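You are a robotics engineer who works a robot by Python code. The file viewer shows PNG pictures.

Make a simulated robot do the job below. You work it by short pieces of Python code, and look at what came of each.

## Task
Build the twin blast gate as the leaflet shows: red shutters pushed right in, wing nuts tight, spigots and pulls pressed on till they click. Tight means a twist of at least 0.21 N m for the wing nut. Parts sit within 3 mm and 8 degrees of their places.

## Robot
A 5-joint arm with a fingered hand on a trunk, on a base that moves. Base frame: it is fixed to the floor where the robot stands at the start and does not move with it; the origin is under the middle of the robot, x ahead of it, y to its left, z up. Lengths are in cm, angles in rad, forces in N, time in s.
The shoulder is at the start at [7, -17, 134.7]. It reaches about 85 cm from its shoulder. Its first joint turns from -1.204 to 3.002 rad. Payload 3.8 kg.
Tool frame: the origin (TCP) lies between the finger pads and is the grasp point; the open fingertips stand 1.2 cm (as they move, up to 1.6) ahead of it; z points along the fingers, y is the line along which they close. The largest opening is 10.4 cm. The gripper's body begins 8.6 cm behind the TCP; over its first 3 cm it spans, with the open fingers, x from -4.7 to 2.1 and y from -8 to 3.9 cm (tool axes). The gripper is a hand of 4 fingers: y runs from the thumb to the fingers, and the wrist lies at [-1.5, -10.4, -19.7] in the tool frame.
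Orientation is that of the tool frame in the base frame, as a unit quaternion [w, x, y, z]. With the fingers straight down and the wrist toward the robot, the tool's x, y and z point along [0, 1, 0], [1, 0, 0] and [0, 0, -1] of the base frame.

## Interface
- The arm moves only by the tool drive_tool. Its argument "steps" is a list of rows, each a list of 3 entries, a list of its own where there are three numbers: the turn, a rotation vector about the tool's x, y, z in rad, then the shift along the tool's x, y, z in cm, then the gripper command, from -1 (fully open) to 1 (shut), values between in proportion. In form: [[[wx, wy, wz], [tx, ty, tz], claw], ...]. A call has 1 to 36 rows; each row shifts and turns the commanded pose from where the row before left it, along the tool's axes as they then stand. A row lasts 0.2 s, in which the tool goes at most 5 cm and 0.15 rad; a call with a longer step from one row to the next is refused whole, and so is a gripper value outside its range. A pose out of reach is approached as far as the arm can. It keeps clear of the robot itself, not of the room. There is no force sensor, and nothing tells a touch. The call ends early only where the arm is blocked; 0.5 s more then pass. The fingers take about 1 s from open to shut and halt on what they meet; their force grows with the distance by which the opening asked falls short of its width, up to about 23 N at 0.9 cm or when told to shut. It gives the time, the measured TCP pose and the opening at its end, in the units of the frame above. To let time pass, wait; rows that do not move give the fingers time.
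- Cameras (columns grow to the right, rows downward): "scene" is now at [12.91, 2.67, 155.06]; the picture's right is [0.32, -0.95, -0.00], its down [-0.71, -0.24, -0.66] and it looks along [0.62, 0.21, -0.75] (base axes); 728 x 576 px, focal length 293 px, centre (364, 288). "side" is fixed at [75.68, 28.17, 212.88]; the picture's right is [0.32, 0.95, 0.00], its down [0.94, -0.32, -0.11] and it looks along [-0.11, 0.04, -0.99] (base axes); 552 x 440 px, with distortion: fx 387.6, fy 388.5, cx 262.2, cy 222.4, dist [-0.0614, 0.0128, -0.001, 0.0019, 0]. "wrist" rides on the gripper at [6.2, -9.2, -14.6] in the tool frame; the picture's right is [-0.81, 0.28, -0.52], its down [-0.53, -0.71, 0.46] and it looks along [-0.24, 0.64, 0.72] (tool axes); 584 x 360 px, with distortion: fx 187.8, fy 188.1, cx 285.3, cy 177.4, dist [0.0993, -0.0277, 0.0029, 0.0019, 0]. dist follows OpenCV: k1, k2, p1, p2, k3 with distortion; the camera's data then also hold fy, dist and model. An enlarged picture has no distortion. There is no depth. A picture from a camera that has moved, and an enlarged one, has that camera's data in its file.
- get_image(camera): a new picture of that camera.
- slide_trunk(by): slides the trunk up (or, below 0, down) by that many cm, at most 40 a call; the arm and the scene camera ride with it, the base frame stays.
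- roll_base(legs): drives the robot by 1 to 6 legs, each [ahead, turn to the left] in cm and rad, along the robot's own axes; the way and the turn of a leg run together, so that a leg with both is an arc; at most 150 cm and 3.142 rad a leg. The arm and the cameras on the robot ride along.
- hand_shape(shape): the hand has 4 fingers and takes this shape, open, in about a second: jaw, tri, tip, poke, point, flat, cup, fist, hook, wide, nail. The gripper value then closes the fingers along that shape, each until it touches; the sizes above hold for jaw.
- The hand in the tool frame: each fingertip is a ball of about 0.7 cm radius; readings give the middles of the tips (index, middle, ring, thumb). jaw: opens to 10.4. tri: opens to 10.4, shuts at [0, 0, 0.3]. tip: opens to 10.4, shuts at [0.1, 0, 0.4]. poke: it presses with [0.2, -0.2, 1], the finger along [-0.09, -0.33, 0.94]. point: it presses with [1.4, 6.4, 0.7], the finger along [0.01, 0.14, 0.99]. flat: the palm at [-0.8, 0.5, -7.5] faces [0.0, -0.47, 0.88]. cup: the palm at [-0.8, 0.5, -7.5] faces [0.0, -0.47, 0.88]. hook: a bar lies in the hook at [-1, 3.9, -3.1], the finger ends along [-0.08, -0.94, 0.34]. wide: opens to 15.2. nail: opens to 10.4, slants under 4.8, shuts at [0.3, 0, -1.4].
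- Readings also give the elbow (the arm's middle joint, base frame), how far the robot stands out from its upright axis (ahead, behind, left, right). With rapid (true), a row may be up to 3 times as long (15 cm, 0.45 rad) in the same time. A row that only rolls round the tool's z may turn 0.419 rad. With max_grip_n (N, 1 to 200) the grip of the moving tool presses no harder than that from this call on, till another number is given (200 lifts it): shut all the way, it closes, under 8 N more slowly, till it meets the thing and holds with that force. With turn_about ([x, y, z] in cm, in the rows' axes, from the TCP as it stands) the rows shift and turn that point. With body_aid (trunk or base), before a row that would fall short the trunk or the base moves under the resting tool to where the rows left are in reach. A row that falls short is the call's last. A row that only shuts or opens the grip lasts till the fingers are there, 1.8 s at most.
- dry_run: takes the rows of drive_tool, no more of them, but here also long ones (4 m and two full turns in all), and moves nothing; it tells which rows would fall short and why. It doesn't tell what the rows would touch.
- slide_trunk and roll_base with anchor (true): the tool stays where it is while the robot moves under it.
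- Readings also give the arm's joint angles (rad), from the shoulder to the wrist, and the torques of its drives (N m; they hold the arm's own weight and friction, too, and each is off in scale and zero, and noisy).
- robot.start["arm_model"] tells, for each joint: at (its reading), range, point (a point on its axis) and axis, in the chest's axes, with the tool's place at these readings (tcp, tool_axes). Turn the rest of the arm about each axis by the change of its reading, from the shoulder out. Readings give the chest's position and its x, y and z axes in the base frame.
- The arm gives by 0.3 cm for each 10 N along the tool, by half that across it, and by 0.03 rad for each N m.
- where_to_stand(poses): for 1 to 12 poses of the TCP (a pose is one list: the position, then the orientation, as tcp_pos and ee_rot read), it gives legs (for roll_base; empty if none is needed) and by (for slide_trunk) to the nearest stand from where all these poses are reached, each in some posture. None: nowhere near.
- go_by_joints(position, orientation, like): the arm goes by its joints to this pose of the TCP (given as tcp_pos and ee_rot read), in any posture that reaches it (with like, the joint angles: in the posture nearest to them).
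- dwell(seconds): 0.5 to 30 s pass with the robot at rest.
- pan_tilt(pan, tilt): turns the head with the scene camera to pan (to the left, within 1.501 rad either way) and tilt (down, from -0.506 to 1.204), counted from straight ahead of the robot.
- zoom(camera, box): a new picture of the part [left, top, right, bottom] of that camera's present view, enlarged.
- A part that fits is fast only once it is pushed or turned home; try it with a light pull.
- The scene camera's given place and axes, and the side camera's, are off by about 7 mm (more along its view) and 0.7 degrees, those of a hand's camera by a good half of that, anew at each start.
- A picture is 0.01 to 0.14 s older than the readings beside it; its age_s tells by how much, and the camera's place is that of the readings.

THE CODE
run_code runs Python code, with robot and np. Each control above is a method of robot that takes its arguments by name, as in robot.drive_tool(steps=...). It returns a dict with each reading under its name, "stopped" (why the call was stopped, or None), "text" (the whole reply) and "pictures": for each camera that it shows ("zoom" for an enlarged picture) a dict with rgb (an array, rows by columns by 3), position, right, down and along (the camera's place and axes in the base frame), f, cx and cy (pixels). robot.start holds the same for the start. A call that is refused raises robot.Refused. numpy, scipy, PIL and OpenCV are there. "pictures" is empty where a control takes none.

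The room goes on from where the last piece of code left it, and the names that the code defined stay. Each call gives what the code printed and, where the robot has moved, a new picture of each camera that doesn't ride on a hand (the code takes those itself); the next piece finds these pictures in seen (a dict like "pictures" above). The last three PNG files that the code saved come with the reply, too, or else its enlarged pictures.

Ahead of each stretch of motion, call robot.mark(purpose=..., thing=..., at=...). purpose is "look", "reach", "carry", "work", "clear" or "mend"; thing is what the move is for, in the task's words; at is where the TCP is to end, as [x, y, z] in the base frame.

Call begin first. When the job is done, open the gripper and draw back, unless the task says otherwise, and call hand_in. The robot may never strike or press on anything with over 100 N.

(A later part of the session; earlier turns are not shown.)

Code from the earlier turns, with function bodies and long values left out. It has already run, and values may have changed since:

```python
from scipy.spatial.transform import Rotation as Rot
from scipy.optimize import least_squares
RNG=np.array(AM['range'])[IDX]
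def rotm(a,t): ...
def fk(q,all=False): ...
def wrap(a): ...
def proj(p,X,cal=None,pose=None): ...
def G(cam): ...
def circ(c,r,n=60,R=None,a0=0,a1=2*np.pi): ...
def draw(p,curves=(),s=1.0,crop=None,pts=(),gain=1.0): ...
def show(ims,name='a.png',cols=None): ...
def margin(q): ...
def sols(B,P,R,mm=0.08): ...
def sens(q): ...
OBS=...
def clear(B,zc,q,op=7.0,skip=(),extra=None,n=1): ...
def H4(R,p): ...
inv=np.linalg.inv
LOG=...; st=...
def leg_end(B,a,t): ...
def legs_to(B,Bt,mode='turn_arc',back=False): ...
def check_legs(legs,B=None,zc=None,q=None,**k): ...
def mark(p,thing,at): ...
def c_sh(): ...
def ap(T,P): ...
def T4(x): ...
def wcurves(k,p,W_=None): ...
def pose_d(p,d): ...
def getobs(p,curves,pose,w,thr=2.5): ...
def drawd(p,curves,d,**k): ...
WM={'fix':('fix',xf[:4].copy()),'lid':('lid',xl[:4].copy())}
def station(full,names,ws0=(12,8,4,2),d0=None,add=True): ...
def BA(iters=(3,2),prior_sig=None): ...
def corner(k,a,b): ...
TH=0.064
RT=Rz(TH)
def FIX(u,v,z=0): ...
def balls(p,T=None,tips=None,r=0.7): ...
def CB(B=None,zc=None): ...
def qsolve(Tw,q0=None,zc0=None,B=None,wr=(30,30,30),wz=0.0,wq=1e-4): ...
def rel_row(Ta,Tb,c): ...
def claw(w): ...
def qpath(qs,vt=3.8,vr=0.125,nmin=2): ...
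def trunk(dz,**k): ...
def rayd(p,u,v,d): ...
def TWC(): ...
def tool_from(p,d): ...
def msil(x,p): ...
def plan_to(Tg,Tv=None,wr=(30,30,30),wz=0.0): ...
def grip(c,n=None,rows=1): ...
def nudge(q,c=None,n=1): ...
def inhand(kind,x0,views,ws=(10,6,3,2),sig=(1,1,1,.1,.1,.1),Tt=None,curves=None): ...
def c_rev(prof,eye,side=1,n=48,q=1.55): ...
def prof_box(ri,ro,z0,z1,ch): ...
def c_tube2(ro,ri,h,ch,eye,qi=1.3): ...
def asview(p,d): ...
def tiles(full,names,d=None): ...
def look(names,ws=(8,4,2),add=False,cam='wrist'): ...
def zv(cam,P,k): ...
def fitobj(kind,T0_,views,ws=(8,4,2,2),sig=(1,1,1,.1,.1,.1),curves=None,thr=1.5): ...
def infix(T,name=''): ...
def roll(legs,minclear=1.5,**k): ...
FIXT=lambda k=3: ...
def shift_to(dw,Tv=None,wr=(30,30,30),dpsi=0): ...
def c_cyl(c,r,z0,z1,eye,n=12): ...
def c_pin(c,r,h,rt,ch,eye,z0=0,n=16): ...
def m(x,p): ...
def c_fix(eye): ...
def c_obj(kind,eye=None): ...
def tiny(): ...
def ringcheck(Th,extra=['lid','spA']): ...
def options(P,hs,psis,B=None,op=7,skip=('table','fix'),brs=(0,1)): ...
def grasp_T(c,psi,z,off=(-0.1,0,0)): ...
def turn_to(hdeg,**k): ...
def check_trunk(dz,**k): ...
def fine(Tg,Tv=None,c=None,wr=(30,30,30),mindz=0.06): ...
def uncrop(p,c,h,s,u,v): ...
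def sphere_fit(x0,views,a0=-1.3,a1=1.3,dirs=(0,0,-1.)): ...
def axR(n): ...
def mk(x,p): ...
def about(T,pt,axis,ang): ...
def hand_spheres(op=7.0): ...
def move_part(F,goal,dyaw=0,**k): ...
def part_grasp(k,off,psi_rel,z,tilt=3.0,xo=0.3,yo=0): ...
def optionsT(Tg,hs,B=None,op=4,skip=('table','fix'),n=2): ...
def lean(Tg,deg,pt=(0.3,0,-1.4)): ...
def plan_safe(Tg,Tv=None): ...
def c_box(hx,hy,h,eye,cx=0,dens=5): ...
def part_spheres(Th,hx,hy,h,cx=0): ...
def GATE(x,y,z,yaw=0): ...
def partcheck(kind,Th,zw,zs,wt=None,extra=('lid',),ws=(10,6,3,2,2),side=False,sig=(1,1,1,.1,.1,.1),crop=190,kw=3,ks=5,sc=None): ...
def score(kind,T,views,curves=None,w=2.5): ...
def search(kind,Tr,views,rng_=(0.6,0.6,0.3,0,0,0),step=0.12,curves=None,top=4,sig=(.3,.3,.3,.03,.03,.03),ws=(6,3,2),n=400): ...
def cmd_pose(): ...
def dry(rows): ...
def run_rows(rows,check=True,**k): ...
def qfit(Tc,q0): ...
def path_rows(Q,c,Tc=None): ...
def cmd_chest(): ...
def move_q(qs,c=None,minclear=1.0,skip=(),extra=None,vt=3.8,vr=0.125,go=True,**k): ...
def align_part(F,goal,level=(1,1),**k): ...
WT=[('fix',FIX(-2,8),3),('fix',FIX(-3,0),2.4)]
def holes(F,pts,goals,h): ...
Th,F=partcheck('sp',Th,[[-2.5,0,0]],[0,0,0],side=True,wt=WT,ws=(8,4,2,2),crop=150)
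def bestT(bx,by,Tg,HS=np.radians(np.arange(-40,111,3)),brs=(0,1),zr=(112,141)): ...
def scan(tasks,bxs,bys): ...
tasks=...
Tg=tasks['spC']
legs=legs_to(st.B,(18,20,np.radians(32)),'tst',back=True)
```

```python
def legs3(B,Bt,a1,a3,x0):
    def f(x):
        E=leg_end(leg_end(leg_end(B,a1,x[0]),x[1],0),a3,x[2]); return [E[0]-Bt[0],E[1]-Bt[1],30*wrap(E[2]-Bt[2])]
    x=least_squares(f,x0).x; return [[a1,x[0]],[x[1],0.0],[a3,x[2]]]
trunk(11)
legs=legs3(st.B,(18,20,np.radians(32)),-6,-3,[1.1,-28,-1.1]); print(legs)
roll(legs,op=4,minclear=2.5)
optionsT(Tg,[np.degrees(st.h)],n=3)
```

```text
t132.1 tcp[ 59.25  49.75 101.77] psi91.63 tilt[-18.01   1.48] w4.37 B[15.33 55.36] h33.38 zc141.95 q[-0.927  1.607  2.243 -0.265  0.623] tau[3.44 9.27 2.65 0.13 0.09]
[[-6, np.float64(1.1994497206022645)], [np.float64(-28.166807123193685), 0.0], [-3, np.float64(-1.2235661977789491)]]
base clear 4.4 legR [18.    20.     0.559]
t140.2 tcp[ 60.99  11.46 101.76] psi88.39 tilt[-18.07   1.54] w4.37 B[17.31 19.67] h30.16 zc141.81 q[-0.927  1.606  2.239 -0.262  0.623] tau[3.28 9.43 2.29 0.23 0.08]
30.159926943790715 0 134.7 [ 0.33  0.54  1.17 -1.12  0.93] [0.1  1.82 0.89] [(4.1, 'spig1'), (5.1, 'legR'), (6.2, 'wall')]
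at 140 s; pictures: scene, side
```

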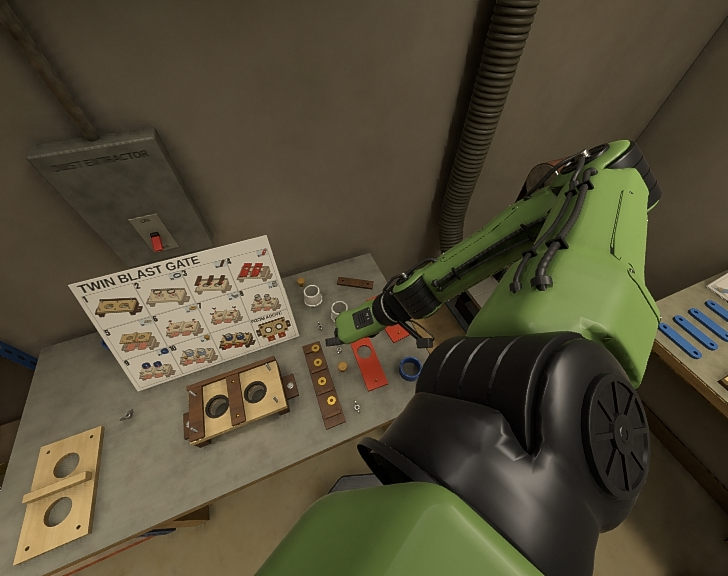

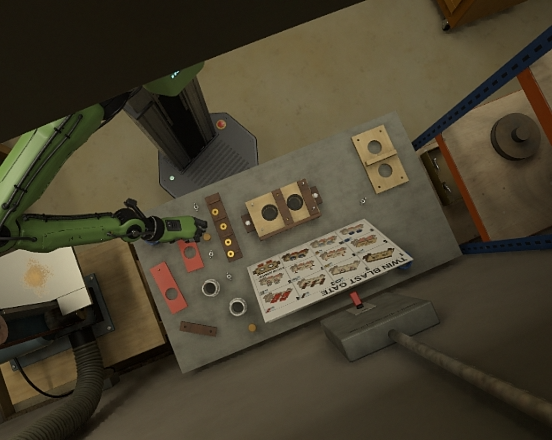

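```python
OBS['hose']=(np.array([93,-27,140]),np.array([7,9,50]),None)
q,zc,e=qsolve(Tg,[0.33,0.54,1.17,-1.12,0.93],135); print(q,zc,e)
def trace(qs,zc=None):
    for q_ in qpath([st.q]+list(np.atleast_2d(qs)))[::2]:
        T_=CB(None,zc)@fk(q_); print(T_[:3,3].round(0),np.degrees(np.arccos(-T_[2,2])).round(0),clear(st.B,zc or st.zc,q_,4,n=2)[0],end=' | ')
    print()
trace(q)
```

```text
[ 0.329  0.543  1.172 -1.123  0.934] 134.70595817803994 (np.float64(0.0), array([0., 0., 0.]))
[ 61.  12. 102.] 18.0 (4.9, 'belt') | [ 65.  10. 102.] 22.0 (5.1, 'legR') | [ 72.   7. 103.] 28.0 (5.1, 'legR') | [ 77.   4. 104.] 32.0 (5.1, 'legR') | [ 82.  -0. 104.] 34.0 (5.1, 'legR') | [ 85.  -4. 104.] 33.0 (5.1, 'legR') | [ 87.  -6. 103.] 30.0 (5.1, 'legR') | [ 88.  -7. 100.] 25.0 (5.1, 'legR') | [88. -5. 97.] 17.0 (5.1, 'legR') | [89. -1. 94.] 7.0 (5.1, 'legR') | [89.  3. 93.] 0.0 (5.0, 'spig1') |
at 140 s; pictures: none, as the robot has not moved
```

```python
move_q(q)
dz=Tg[2,3]+2.2-st.T[2,3]; c=check_trunk(dz,op=4); print(c); assert c[0]>1.2; trunk(dz)
look(['spC','sh2'],ws=(12,6,3,2),add=True); look([('fix',FIX(0,0),4),'lid','spig2'],cam='scene',add=True)
print(Tg[:3,3])
c=ap(st.Tv,[0.3,-0.3,-0.5]); show([draw(zv('wrist',c,2.5),wcurves('spC',st.wr),gain=1.5,s=1.1),draw(zv('side',c+[0,0,5],4),gain=1.5,s=0.9)])
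```

```text
rows 20 off 0.08 qc-q [0.001 0.003 0.001 0.    0.004] clear 4.8 spig1
t144.6 tcp[88.55  3.61 92.71] psi-27.58 tilt[-0.    0.67] w4.37 B[17.27 19.64] h30.22 zc141.81 q[ 0.319  0.543  1.187 -1.127  0.934] tau[ 9.44 11.63  4.39  0.32  0.01]
(2.5530403162400965, 'table')
t145.6 tcp[88.51  3.66 87.45] psi-27.84 tilt[0.02 0.41] w4.37 B[17.41 19.8 ] h30.22 zc136.72 q[ 0.323  0.543  1.189 -1.133  0.937] tau[ 9.42 12.49  5.18  0.27  0.01]
cam wrist [-0.041  0.112  0.035  0.003  0.    -0.001] 196 / 212 med 0.19
seen tcp [88.57   3.79  87.654] psi -27.66 tilt [0.06 0.63]
cam scene [-0.073 -0.026 -0.121 -0.     0.001 -0.   ] 873 / 972 med 0.11
[88.586  3.487 85.45 ]
at 146 s; pictures: scene, side, a.png
```

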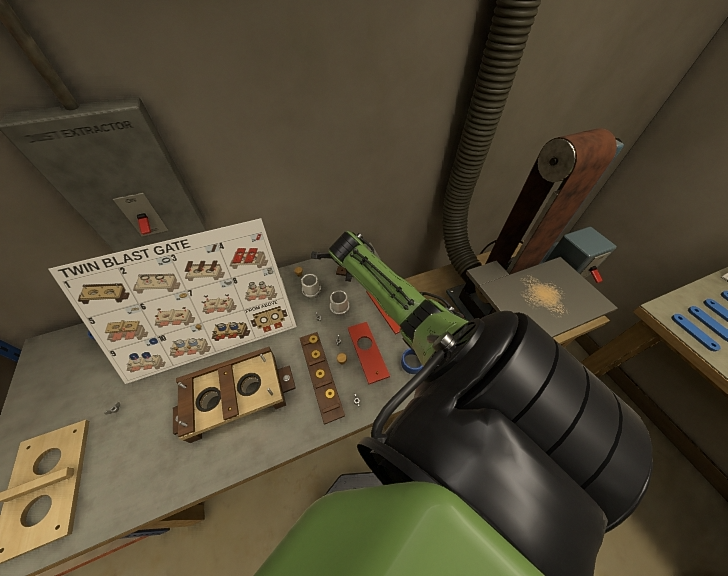

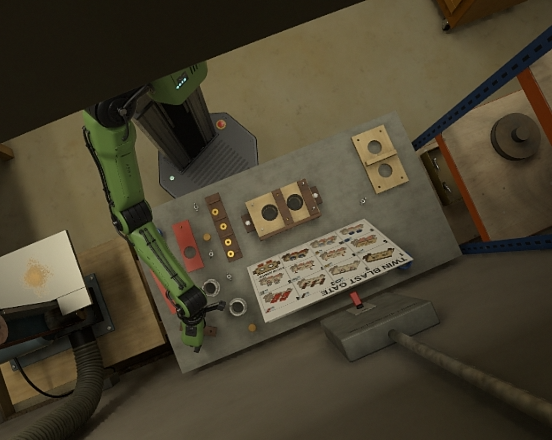

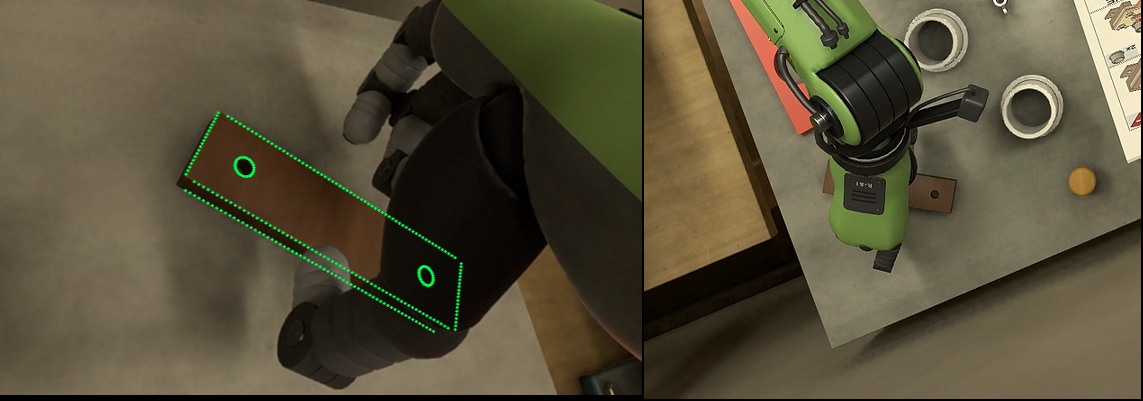

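```python
t0=st.tau.copy(); trunk(85.44-st.Tv[2,3]); look(['spC']); print(st.tips[[0,3]],st.tau-t0)
Tv0=st.Tv.copy()
grip(1,6,rows=4); assert 2.2<st.w<3.2
mark('carry','third brown spacer',FIX(-1.2,-8.7,-0.5))
trunk(2.0); print(st.tips[[0,3]])
def held(kind,Th0,zw,rng_=(0.3,0.4,0.15,0.03,0.03,0.03),k=3,gain=1.5,**kw):
    st.wr=G('wrist'); st.Tv=tool_from(st.wr,np.zeros(6)); Tr=st.Tv@Th0; vs=[zv('wrist',ap(Tr,z),k) for z in zw]
    T,C=search(kind,Tr,vs,rng_,**kw); Th=inv(st.Tv)@T; print('in tool',Th[:3,3],'world tilt',np.degrees(T[:2,2]).round(1),'vs guess',np.degrees(Rot.from_matrix(Th0[:3,:3].T@Th[:3,:3]).as_rotvec()).round(1))
    show([draw(v,c,gain=gain) for v,c in zip(vs,C)]); return Th
Th=held('sp',inv(Tv0)@T4(WM['spC'][1])@T4([0,0,0,np.pi]),[[-2.5,0,0]])
```

```text
t146.5 tcp[88.56  3.61 85.5 ] psi-27.84 tilt[0.12 0.47] w4.38 B[17.28 19.62] h30.22 zc134.68 q[ 0.323  0.543  1.183 -1.127  0.937] tau[ 8.1  11.72  4.5   0.32  0.06]
cam wrist [-0.093  0.335  0.12   0.017  0.     0.004] 137 / 154 med 0.11
seen tcp [88.605  3.558 85.459] psi -27.51 tilt [0.43 1.39]
[[ 0.1   3.04 -1.43]
 [ 0.03 -2.96 -1.55]] [-1.32 -0.77 -0.68  0.05  0.05]
t148.8 tcp[88.55  3.6  85.5 ] psi-27.74 tilt[0.21 0.53] w2.28 B[17.28 19.61] h30.22 zc134.69 q[ 0.323  0.543  1.183 -1.127  0.937] tau[ 8.24 11.49  4.83  0.32  0.06]
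tips [[0.34, 1.48, -1.27], [-0.82, -0.29, -5.54], [-2.49, -0.65, -6.33], [0.21, -2.46, -1.36]]
t149.6 tcp[88.41  3.51 87.45] psi-27.74 tilt[0.12 0.47] w2.27 B[17.3 19.6] h30.22 zc136.77 q[ 0.321  0.541  1.18  -1.126  0.937] tau[ 8.31 12.78  5.02  0.3   0.11]
[[ 0.34  1.48 -1.27]
 [ 0.21 -2.46 -1.36]]
scores [144, 114, 114, 114]
[-0.04  -0.049  0.068 -0.009  0.007  0.005] wrist:171/316 med0.20
in tool [-1.088 -0.385 -1.273] world tilt [ 1.8 -1.8] vs guess [-1.5  1.2  2.7]
at 150 s; pictures: scene, side, a.png
```

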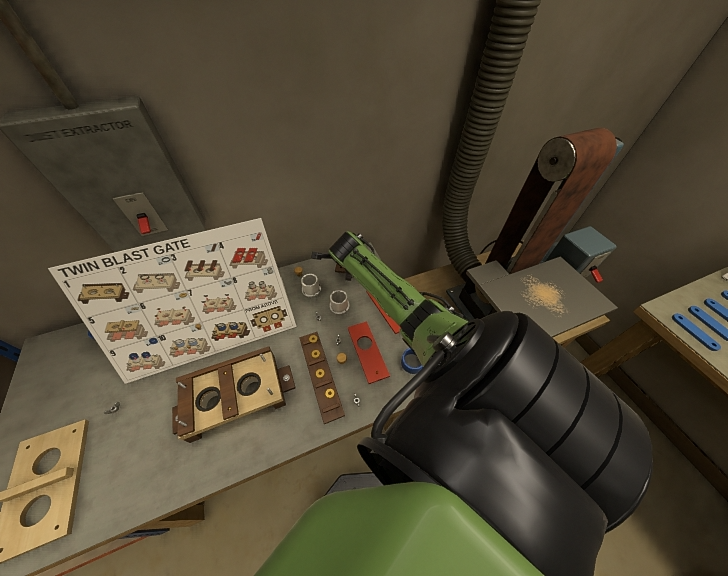

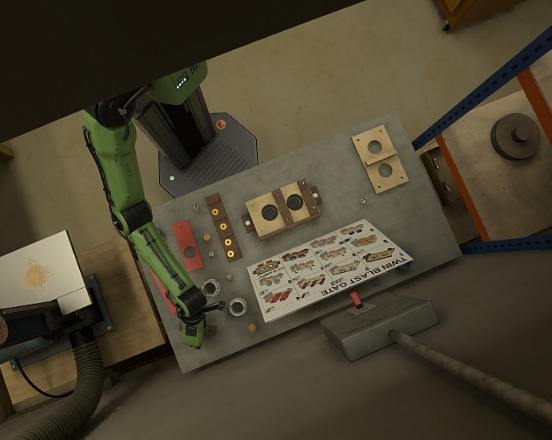

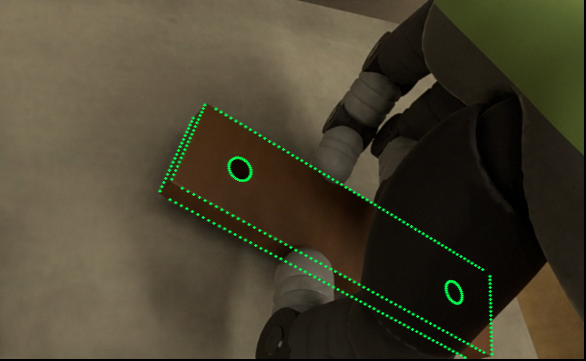

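```python
lib=r'''
def rob(r,s): return np.sign(r)*s*np.sqrt(np.log1p((r/s)**2))
def fitcam(items,ws=(8,4,2),d0=None,verbose=True,sig=(1,1,1,.03,.03,.03)):
    d=np.zeros(6) if d0 is None else np.array(d0,float)
    for w in ws:
        obs=[getobs(p,C,pose_d(p,d),w) for p,C in items]; PP=[np.concatenate(C) for p,C in items]
        f=lambda d:np.concatenate([rob(((proj(p,P[ok],pose=pose_d(p,d))-e[ok])*n[ok]).sum(1),max(w/4,0.5)) for (p,C),P,(e,n,ok) in zip(items,PP,obs)]+[d/np.array(sig)*0.3])
        s=least_squares(f,d,x_scale='jac'); d=s.x
    if verbose: print('cam',items[0][0]['cam'],d.round(4),(abs(s.fun)<0.63).sum(),'/',len(s.fun),'med',np.median(abs(s.fun)).round(2))
    return d
'''
open('lib19.py','w').write(lib); exec(lib)
s=open('lib10.py').read().replace("sig=(.02,.02,.02,.0005,.0005,.0005)","sig=(.03,.03,.03,.0005,.0005,.0005)"); open('lib10.py','w').write(s); exec(s)
del WM['spC']; ST=[]
ex=part_spheres(Th,5.9,1.5,0.8)
Tg=GATE(0,-8.7,0.8)@inv(Th); optionsT(Tg,range(47,62,3),op=3,n=3)
Bt=np.r_[st.B[:2],np.radians(53)]
q,zc,e=qsolve(Tg,[-0.95,1.9,2.1,0.0,1.2],128,B=Bt); print(q,zc,e)
trace(q,st.zc+5)
```

```text
47 1 120.8 [-0.74  2.09  2.35 -0.25  1.5 ] [0.1  1.58 0.02] [(1.2, 'stud3'), (2.1, 'stud2'), (3.5, 'rail')]
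50 1 124.1 [-0.82  1.96  2.32 -0.28  1.4 ] [0.09 1.33 0.04] [(1.2, 'stud3'), (2.1, 'stud2'), (3.5, 'rail')]
53 1 126.8 [-0.87  1.83  2.28 -0.3   1.3 ] [0.08 1.19 0.04] [(1.2, 'stud3'), (2.1, 'stud2'), (3.5, 'rail')]
56 1 129.4 [-0.91  1.71  2.24 -0.3   1.22] [0.08 1.08 0.04] [(1.2, 'stud3'), (2.2, 'stud2'), (3.5, 'rail')]
[-0.871  1.833  2.283 -0.296  1.303] 126.82386361467348 (np.float64(0.0), array([0., 0., 0.]))
[88.  4. 92.] 0.0 (4.6, 'spig1') | [89. -0. 94.] 6.0 (5.0, 'legR') | [90. -6. 99.] 16.0 (5.0, 'legR') | [ 90.  -7. 104.] 25.0 (5.0, 'legR') | [ 89.  -5. 108.] 30.0 (5.0, 'legR') | [ 87.  -1. 110.] 31.0 (5.0, 'legR') | [ 83.   4. 110.] 28.0 (5.0, 'legR') | [ 78.   8. 109.] 22.0 (5.0, 'legR') | [ 72.  12. 107.] 15.0 (4.4, 'belt') | [ 65.  14. 106.] 8.0 (4.6, 'belt') | [ 61.  15. 105.] 3.0 (5.0, 'legR') |
at 150 s; pictures: none, as the robot has not moved
```

```python
trunk(4.0); move_q(q,extra=ex); turn_to(53,op=3,extra=ex); trunk(zc+5.0-st.zc)
WT=[('fix',FIX(-3,-6),2.6),('fix',FIX(-3,4),3),'spM']
Th,F=partcheck('sp',Th,[[-2.5,0,0]],[0,0,0],side=True,wt=WT,crop=150,ws=(14,8,4,2,2),sig=(.3,.3,.3,.03,.03,.03))
```

```text
t150.7 tcp[88.6   3.61 91.29] psi-27.74 tilt[0.18 0.37] w2.27 B[17.39 19.63] h30.22 zc140.52 q[ 0.325  0.543  1.182 -1.127  0.935] tau[ 8.86 12.5   5.66  0.24  0.03]
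rows 20 off 0.04 qc-q [ 0.001  0.     0.    -0.004  0.001] clear 3.2 sander
t155.4 tcp[ 61.29  15.05 104.22] psi68.67 tilt[-0.46  3.12] w2.28 B[17.46 19.63] h30.22 zc140.72 q[-0.871  1.827  2.278 -0.286  1.3  ] tau[4.87 9.76 1.37 0.28 0.09]
base clear 4.9 legR [17.46  19.63   0.925]
t157.1 tcp[ 59.76  31.85 104.16] psi90.70 tilt[-0.48  3.2 ] w2.28 B[17.38 19.56] h52.30 zc140.69 q[-0.871  1.829  2.276 -0.286  1.302] tau[4.96 8.82 1.6  0.24 0.03]
t158.7 tcp[59.76 31.89 95.4 ] psi90.59 tilt[-0.59  3.2 ] w2.28 B[17.37 19.65] h52.26 zc131.81 q[-0.871  1.829  2.278 -0.286  1.302] tau[4.93 8.61 1.54 0.08 0.  ]
cam wrist [-0.214  0.064  0.168  0.002 -0.001  0.001] 733 / 1034 med 0.36
seen tcp [59.794 31.96  95.279] psi 90.73 tilt [-0.6   3.23]
cam scene [-0.044  0.007  0.047 -0.     0.     0.   ] 681 / 815 med 0.16
[ 0.082  0.037 -0.061  0.021  0.001  0.003] wrist:171/316 med0.26 scene:127/252 med0.36 side:97/232 med0.74
 in gate frame [ 0.357 -9.219  5.575] yaw -0.55 tilt [ 0.22 -1.56]
in tool [-1.167 -0.348 -1.209] moved 0.108 [1.23 0.08 0.14]
at 159 s; pictures: scene, side, a.png
```

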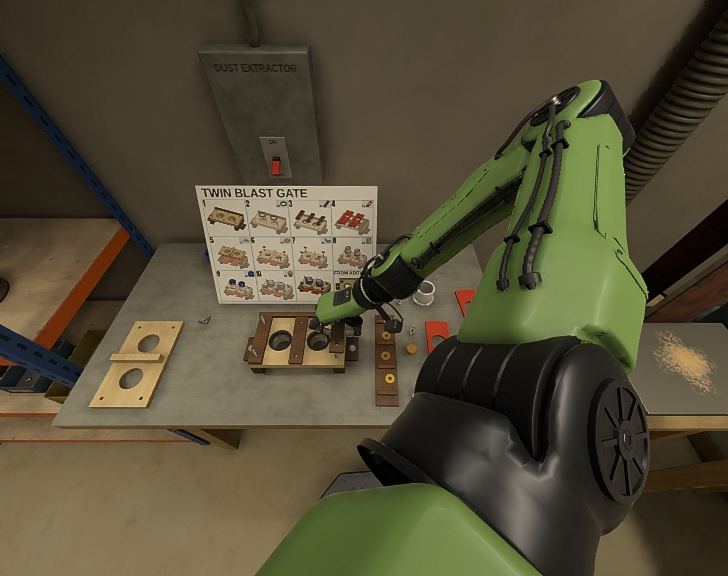

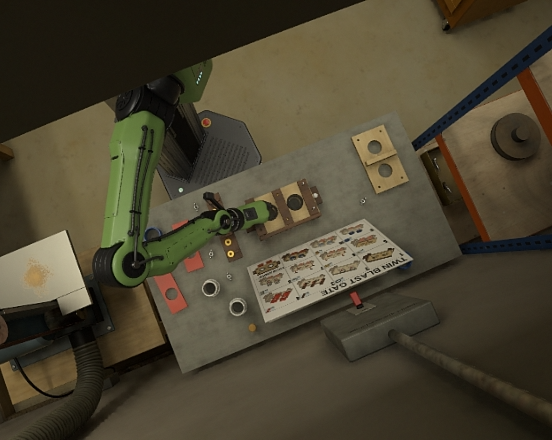

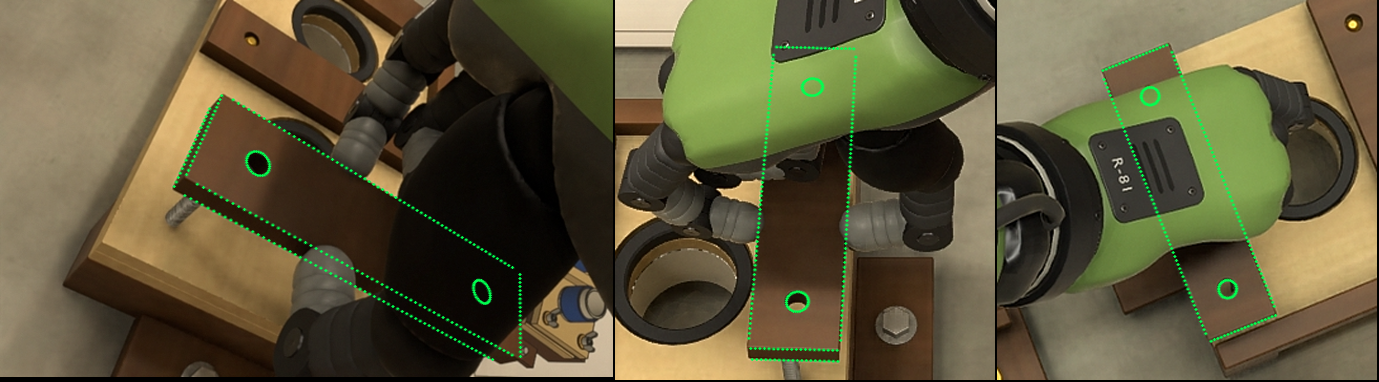

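```python
align_part(F,[0,-8.7,4.45])
WT=[('fix',FIX(-3,-6),2.6),('fix',FIX(-3,4),3)]
Th,F=partcheck('sp',Th,[[-2.5,0,0]],[0,0,0],side=True,wt=WT,crop=130,ws=(5,3,2,2),sig=(.3,.3,.3,.03,.03,.03))
holes(F,[(-4.2,0),(4.2,0)],[(-4.2,-8.7),(4.2,-8.7)],0.8)
```

```text
dq [ 0.002  0.07   0.025 -0.029  0.054] trunk -1.84 err (np.float64(0.0), array([0., 0., 0.]))
t159.4 tcp[59.35 32.34 96.02] psi91.39 tilt[-1.16  1.48] w2.27 B[17.39 19.69] h52.26 zc131.95 q[-0.871  1.89   2.306 -0.321  1.346] tau[6.2  8.76 1.32 0.02 0.08]
t160.1 tcp[59.42 32.29 94.02] psi91.16 tilt[-1.05  1.59] w2.28 B[17.43 19.69] h52.26 zc129.88 q[-0.869  1.895  2.306 -0.321  1.351] tau[5.87 8.44 1.31 0.21 0.02]
cam wrist [ 0.045 -0.229 -0.018 -0.002 -0.001 -0.002] 628 / 744 med 0.21
seen tcp [59.349 32.359 94.376] psi 91.19 tilt [-1.06  1.53]
cam scene [-0.006 -0.056 -0.161  0.001 -0.    -0.   ] 647 / 786 med 0.17
[ 0.029 -0.015  0.09  -0.006 -0.015  0.029] wrist:170/316 med0.21 scene:131/252 med0.35 side:116/232 med0.33
 in gate frame [-0.037 -8.761  4.783] yaw 1.56 tilt [-0.99  0.51]
in tool [-1.198 -0.359 -1.298] moved 0.096 [-0.35 -0.83  1.65]
hole error [-0.021 -0.183  3.912]  hole error [-0.025  0.046  4.055]
at 160 s; pictures: scene, side, a.png
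```

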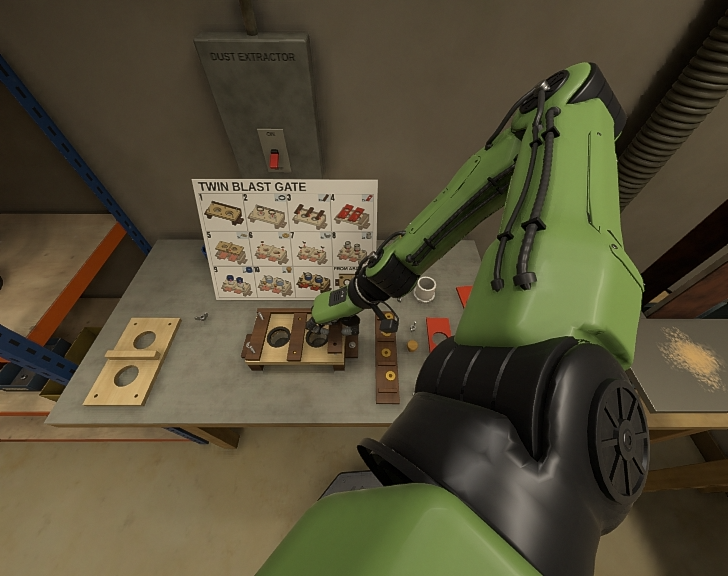

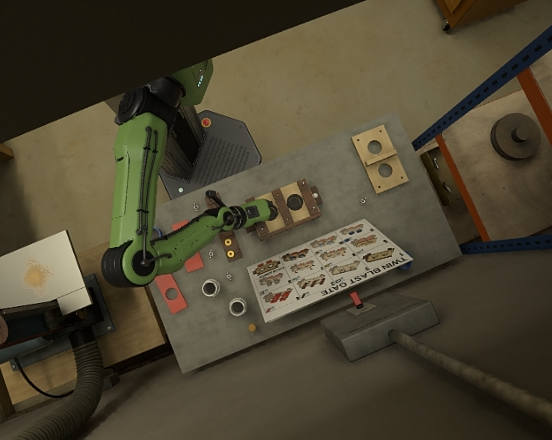

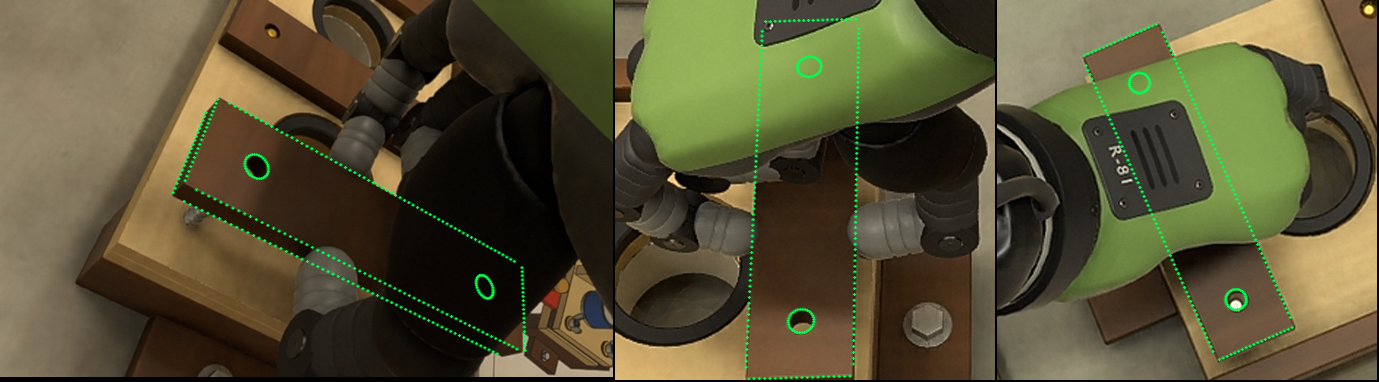

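```python
print([ (l['time_s'],l['fingertips'][0],l['fingertips'][3]) for l in LOG[-8:]])
align_part(F,[0,-8.7,4.45],level=(0,0.6))
Th,F=partcheck('sp',Th,[[-2.5,0,0]],[0,0,0],side=True,wt=WT,crop=130,ws=(5,3,2,2),sig=(.3,.3,.3,.03,.03,.03))
holes(F,[(-4.2,0),(4.2,0)],[(-4.2,-8.7),(4.2,-8.7)],0.8)
```

```text
[(148.8, [0.34, 1.48, -1.27], [0.21, -2.46, -1.36]), (149.6, [0.34, 1.48, -1.27], [0.21, -2.46, -1.36]), (150.7, [0.34, 1.48, -1.27], [0.21, -2.46, -1.36]), (155.4, [0.34, 1.48, -1.27], [0.21, -2.46, -1.36]), (157.1, [0.34, 1.48, -1.27], [0.21, -2.46, -1.36]), (158.7, [0.34, 1.48, -1.27], [0.21, -2.46, -1.36]), (159.4, [0.34, 1.48, -1.27], [0.1, -2.43, -1.45]), (160.1, [0.34, 1.48, -1.27], [0.1, -2.43, -1.45])]
dq [ 0.002  0.003  0.004 -0.012  0.031] trunk -0.44 err (np.float64(0.0), array([ 0., -0.,  0.]))
t160.8 tcp[59.31 32.38 94.21] psi89.54 tilt[0.01 1.6 ] w2.28 B[17.33 19.51] h52.26 zc130.01 q[-0.867  1.895  2.307 -0.33   1.384] tau[5.86 9.2  1.21 0.17 0.06]
t161.3 tcp[59.37 32.48 93.87] psi89.54 tilt[-0.11  1.6 ] w2.28 B[17.37 19.61] h52.26 zc129.65 q[-0.867  1.894  2.307 -0.328  1.382] tau[5.96 9.47 1.53 0.01 0.09]
cam wrist [-0.065 -0.099 -0.107 -0.001  0.     0.   ] 670 / 779 med 0.22
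seen tcp [59.337 32.387 93.95 ] psi 89.55 tilt [-0.23  1.54]
cam scene [-0.018  0.013 -0.016  0.    -0.    -0.   ] 661 / 781 med 0.19
[ 0.005  0.025 -0.05   0.002  0.006  0.002] wrist:170/316 med0.20 scene:126/252 med0.27 side:116/232 med0.42
 in gate frame [-0.036 -8.742  4.29 ] yaw 0.03 tilt [0.21 0.33]
in tool [-1.201 -0.335 -1.247] moved 0.057 [0.13 0.36 0.1 ]
hole error [-0.039 -0.048  3.505]  hole error [-0.039 -0.044  3.474]
at 161 s; pictures: scene, side, a.png
```

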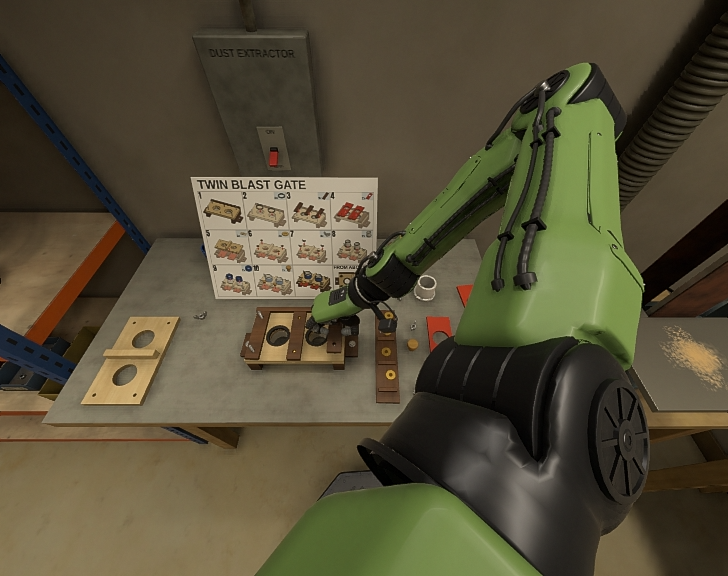

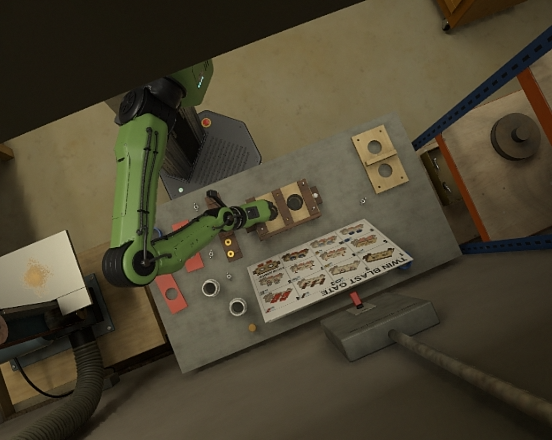

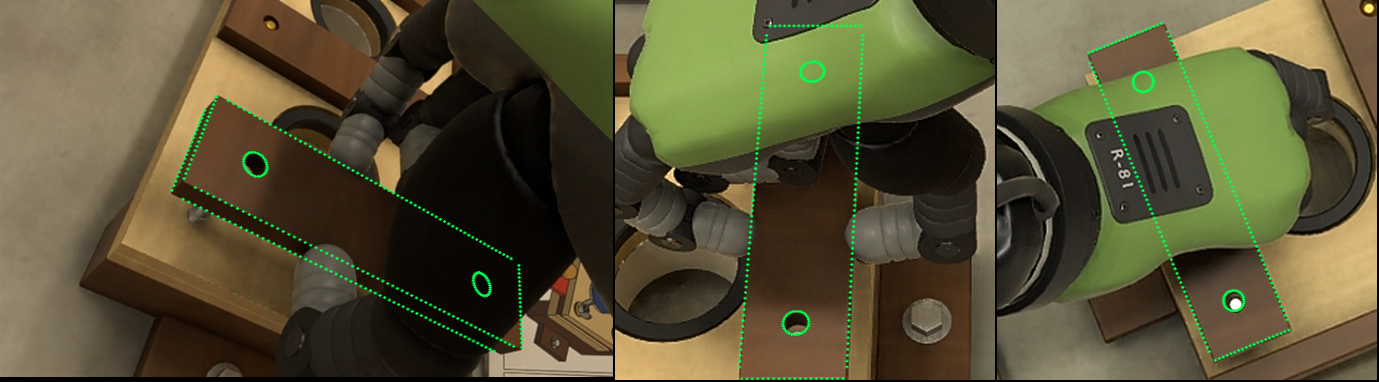

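```python
trunk(-1.0)
Th,F=partcheck('sp',Th,[[-2.5,0,0]],[0,0,0],side=True,wt=WT,crop=130,ws=(8,4,2,2),sig=(.3,.3,.3,.03,.03,.03))
assert F[2,3]<3.45 and abs(F[0,2])<0.03
trunk(0.95-F[2,3])
Th,F=partcheck('sp',Th,[[-2.5,0,0]],[0,0,0],side=True,wt=WT,crop=130,ws=(8,4,2,2),sig=(.3,.3,.3,.03,.03,.03))
if F[2,3]<1.15 and abs(F[0,2])<0.04:
    mark('clear','third brown spacer',st.T[:3,3]+[0,0,7]); grip(claw(4.0))
WM['spR']=('sp',np.r_[FIX(0,-8.7,0.8),WM['fix'][1][3]])
```

```text
t162.2 tcp[59.4  32.38 92.85] psi89.66 tilt[-0.22  1.49] w2.27 B[17.41 19.63] h52.26 zc128.48 q[-0.867  1.897  2.307 -0.328  1.382] tau[5.3  8.2  1.19 0.18 0.04]
cam wrist [-0.012 -0.045 -0.025 -0.001  0.     0.001] 710 / 809 med 0.23
seen tcp [59.338 32.415 92.872] psi 89.61 tilt [-0.23  1.47]
cam scene [-0.01  -0.033  0.017 -0.001 -0.    -0.   ] 672 / 799 med 0.18
[-0.017 -0.009 -0.151  0.026 -0.093 -0.017] wrist:80/316 med1.01 scene:112/252 med0.57 side:98/232 med0.28
 in gate frame [-0.05  -8.722  3.061] yaw -0.89 tilt [-5.12 -1.05]
in tool [-1.184 -0.351 -1.096] moved 0.153 [ 1.49 -5.35 -0.95]
Traceback (most recent call last):
  File "code92", line 4, in <module>
    assert F[2,3]<3.45 and abs(F[0,2])<0.03
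           ^^^^^^^^^^^^^^^^^^^^^^^^^^^^^^^^
AssertionError
at 162 s; pictures: scene, side, a.png
```

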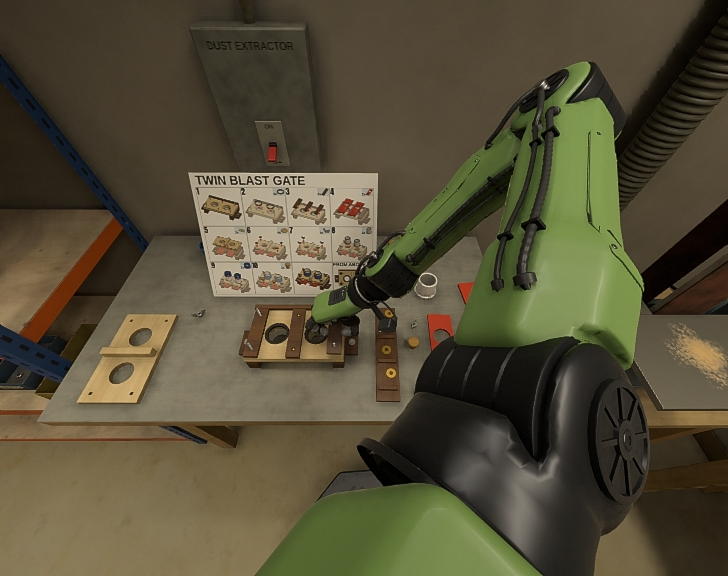

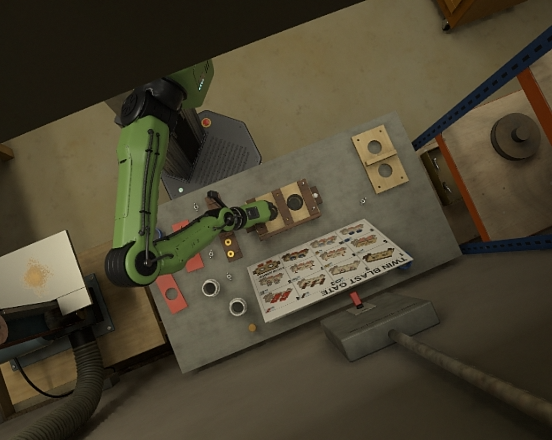

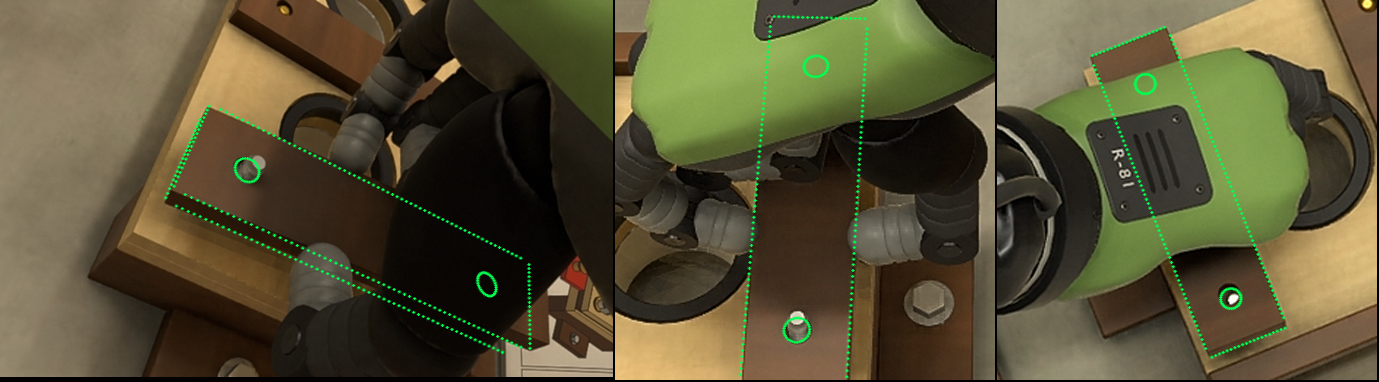

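```python
Tr=st.Tv@Th; vs=[zv('wrist',ap(Tr,[-2.5,0,0]),3),zv('scene',ap(Tr,[-2,0,0]),6),zv('side',Tr[:3,3],6)]
T,C=search('sp',Tr,vs,(0.15,0.15,0.25,0.05,0.08,0.02),top=6); F=infix(T); Th=inv(st.Tv)@T
holes(F,[(-4.2,0),(4.2,0)],[(-4.2,-8.7),(4.2,-8.7)],0.8)
st_top=circ(FIX(4.2,-8.7,3.3),0.22,16)
show([draw(vs[0],C[0],gain=1.4),draw(vs[2],gain=1.3,s=6,crop=(FIX(4.2,-8.7,3.6),30)),draw(vs[2],C[2]+[st_top],gain=1.3,s=6,crop=(FIX(4.2,-8.7,3.6),30))])
```

```text
scores [338, 336, 329, 327, 302, 263]
[ 0.     0.001 -0.001 -0.    -0.    -0.   ] wrist:153/296 med0.25 scene:109/252 med0.71 side:138/252 med0.31
 in gate frame [-0.145 -8.752  3.445] yaw -0.97 tilt [-9.67  0.59]
hole error [0.051 0.01  1.947]  hole error [-0.071 -0.13   3.365]
at 162 s; pictures: a.png
```

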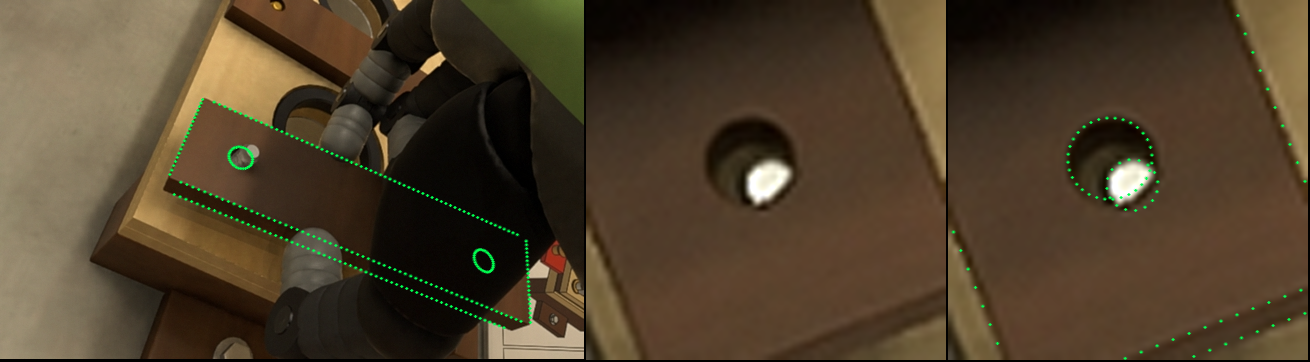

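```python
lib=r'''
def arm_only(Tg,Tv=None,free=None,wfree=1.0,pt=(0,0,0)):
    """arm joints (trunk fixed) for the tool goal; the turn about the world axis 'free' is left nearly free; pt: tool point to hit exactly"""
    Tv=st.Tv if Tv is None else Tv; Tm=CB()@fk(st.q); pt=np.array(pt,float)
    Rt=Tg[:3,:3]@Tv[:3,:3].T@Tm[:3,:3]; Pt=ap(Tm,pt)+ap(Tg,pt)-ap(Tv,pt)
    Wm=30*np.eye(3)
    if free is not None: a=np.array(free,float); a/=np.linalg.norm(a); Wm=Wm-(30-wfree)*np.outer(a,a)
    def f(q):
        T=CB()@fk(q); return np.r_[(ap(T,pt)-Pt)*10,Wm@Rot.from_matrix(T[:3,:3]@Rt.T).as_rotvec()]
    q=least_squares(f,st.q,bounds=(RNG[:,0],RNG[:,1]),xtol=1e-10).x; T=CB()@fk(q)
    print('dq',(q-st.q).round(3),'pos err',(ap(T,pt)-Pt).round(3),'rot err (gate axes)',np.degrees(RT.T@Rot.from_matrix(T[:3,:3]@Rt.T).as_rotvec()).round(2)); return q
'''
open('lib20.py','w').write(lib); exec(lib)
G_=T4(WM['fix'][1])
for pitch in (6,4,2):
    Rg=rotm([0,1,0],-np.radians(pitch)); Fg=H4(Rg,np.array([4.2,-8.7,3.15])-Rg@[4.2,0,-0.8]); print(pitch,'front hole',ap(Fg,[-4.2,0,-0.8]))
    q=arm_only(G_@Fg@inv(Th),free=RT[:,0],pt=ap(Th,[0,0,-0.8]))
tiny()
```

```text
6 front hole [-4.154 -8.7    2.272]
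dq [-0.013  0.074 -0.015  0.024  0.082] pos err [-0.015  0.062 -0.055] rot err (gate axes) [-2.55 -2.05 -1.13]
4 front hole [-4.18  -8.7    2.564]
dq [-0.011  0.074 -0.009  0.011  0.099] pos err [-0.028  0.112 -0.098] rot err (gate axes) [-2.56 -3.86 -2.12]
2 front hole [-4.195 -8.7    2.857]
dq [-0.008  0.075 -0.002 -0.005  0.116] pos err [-0.041  0.156 -0.137] rot err (gate axes) [-2.61 -5.75 -3.12]
at 162 s; pictures: t.png
```

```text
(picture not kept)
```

```python
mark('mend','third brown spacer',FIX(-1.2,-8.7,2.5))
trunk(2.0)
def pc(ws=(6,3,2,2),srch=None):
    global Th,F
    look(WT+['lid']); look([('fix',FIX(0,0),4),'lid'],cam='scene')
    Tr=st.Tv@Th; vs=[zv('wrist',ap(Tr,[-2.5,0,0]),3),zv('scene',ap(Tr,[-2,0,0]),6),zv('side',Tr[:3,3],6)]
    if srch: T,C=search('sp',Tr,vs,srch,top=5)
    else: T,C=fitobj('sp',Tr,vs,sig=(.3,.3,.3,.03,.03,.03),ws=ws)
    F=infix(T); Tn=inv(st.Tv)@T; print('moved in hand',(Tn[:3,3]-Th[:3,3]).round(3),np.degrees(Rot.from_matrix(Th[:3,:3].T@Tn[:3,:3]).as_rotvec()).round(2)); Th=Tn
    holes(F,[(-4.2,0),(4.2,0)],[(-4.2,-8.7),(4.2,-8.7)],0.8)
    show([draw(vs[0],C[0],gain=1.4),draw(vs[1],C[1],gain=1.4,s=1.2,crop=(ap(Tr,[-2,0,0]),150)),draw(vs[2],C[2]+[st_top],gain=1.3,s=6,crop=(FIX(4.2,-8.7,3.6),30))])
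pc(srch=(0.15,0.15,0.2,0.03,0.06,0.02))
Fg=H4(rotm([0,1,0],-np.radians(1.0)),[0,-8.7,4.55]); q,dz=plan_to(G_@Fg@inv(Th),st.Tv)
print([round(ap(inv(G_)@CB()@fk(st.q+(q-st.q)*s)@inv(CB()@fk(st.q))@st.Tv@Th,[[-4.2,0,-0.8],[4.2,0,-0.8]])[:,2].min(),2) for s in (0,0.5,1)])
```

```text
t163.2 tcp[59.45 32.4  94.81] psi89.54 tilt[-0.22  1.6 ] w2.3 B[17.5 19.6] h52.26 zc130.49 q[-0.867  1.895  2.307 -0.33   1.384] tau[ 6.31 10.02  1.99  0.16  0.11]
cam wrist [-0.033 -0.174  0.001 -0.002  0.    -0.001] 668 / 767 med 0.19
seen tcp [59.334 32.415 94.885] psi 89.52 tilt [-0.23  1.53]
cam scene [-0.037  0.049 -0.029  0.001 -0.    -0.   ] 648 / 789 med 0.17
scores [303, 302, 301, 298, 243]
[-0.007  0.003 -0.045 -0.004  0.011  0.001] wrist:147/296 med0.23 scene:110/252 med0.48 side:123/232 med0.29
 in gate frame [-0.099 -8.748  5.309] yaw -2.31 tilt [-3.13 -0.06]
moved in hand [-0.049  0.007  0.149] [ 0.41  6.61 -1.22]
hole error [-0.045  0.122  4.281]  hole error [-0.065 -0.215  4.739]  
dq [-0.007  0.021 -0.043  0.093  0.008] trunk -0.48 err (np.float64(0.0), array([ 0., -0., -0.]))
[np.float64(4.28), np.float64(4.21), np.float64(4.17)]
at 163 s; pictures: scene, side, a.png
```

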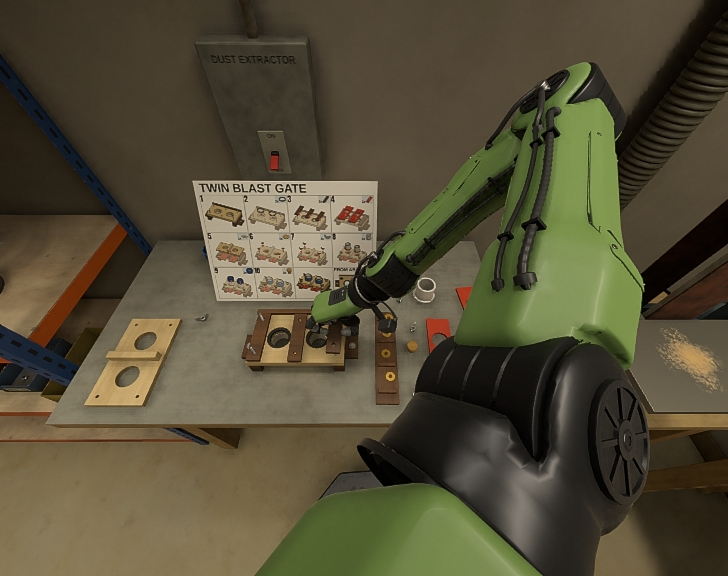

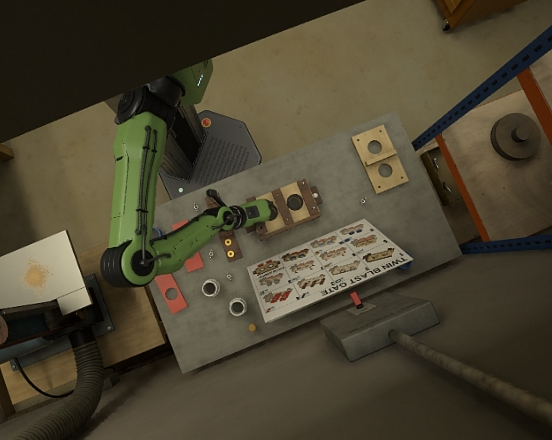

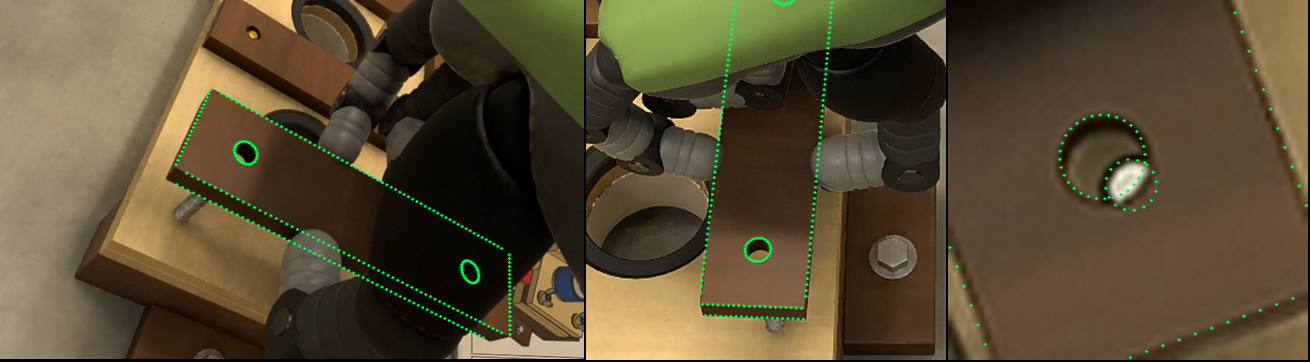

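```python
print([ (l['time_s'],l['fingertips'][0],l['fingertips'][3],l['fingertips'][1]) for l in LOG[-6:]])
Fg=H4(rotm([0,1,0],-np.radians(1.5)),[0,-8.7,4.45]); fine(G_@Fg@inv(Th)); pc()
```

```text
[(159.4, [0.34, 1.48, -1.27], [0.1, -2.43, -1.45], [-0.81, -0.22, -5.91]), (160.1, [0.34, 1.48, -1.27], [0.1, -2.43, -1.45], [-0.81, -0.22, -5.91]), (160.8, [0.34, 1.48, -1.27], [0.1, -2.43, -1.45], [-0.81, -0.22, -5.91]), (161.3, [0.34, 1.48, -1.27], [0.1, -2.43, -1.45], [-0.81, -0.22, -5.91]), (162.2, [0.34, 1.48, -1.27], [0.17, -2.52, -1.33], [-0.81, -0.22, -5.91]), (163.2, [0.34, 1.48, -1.27], [0.23, -2.37, -1.42], [-0.81, -0.22, -5.91])]
dq [-0.006  0.019 -0.037  0.081  0.001] trunk -0.62 err (np.float64(0.0), array([ 0., -0., -0.]))
t163.8 tcp[59.58 32.46 94.56] psi91.82 tilt[1.24 1.05] w2.3 B[17.3  19.73] h52.26 zc130.52 q[-0.874  1.923  2.269 -0.251  1.389] tau[5.77 9.05 1.28 0.22 0.05]
t164.5 tcp[59.54 32.42 93.98] psi91.82 tilt[1.24 1.05] w2.3 B[17.32 19.48] h52.26 zc129.86 q[-0.873  1.927  2.271 -0.253  1.393] tau[5.79 7.85 1.35 0.07 0.04]
cam wrist [-0.106 -0.049  0.014 -0.001 -0.002 -0.   ] 639 / 756 med 0.22
seen tcp [59.444 32.507 94.126] psi 91.8 tilt [1.25 1.01]
cam scene [-0.028  0.015  0.036 -0.    -0.    -0.   ] 652 / 792 med 0.21
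[ 0.008  0.023  0.02  -0.009  0.004  0.011] wrist:152/296 med0.19 scene:116/252 med0.39 side:134/232 med0.40
 in gate frame [ 0.077 -8.583  4.543] yaw 0.68 tilt [-1.41  0.82]
moved in hand [-0.006  0.024 -0.02 ] [-0.54  0.23  0.66]
hole error [0.098 0.056 3.641]  hole error [0.095 0.156 3.846]
at 165 s; pictures: scene, side, a.png
```

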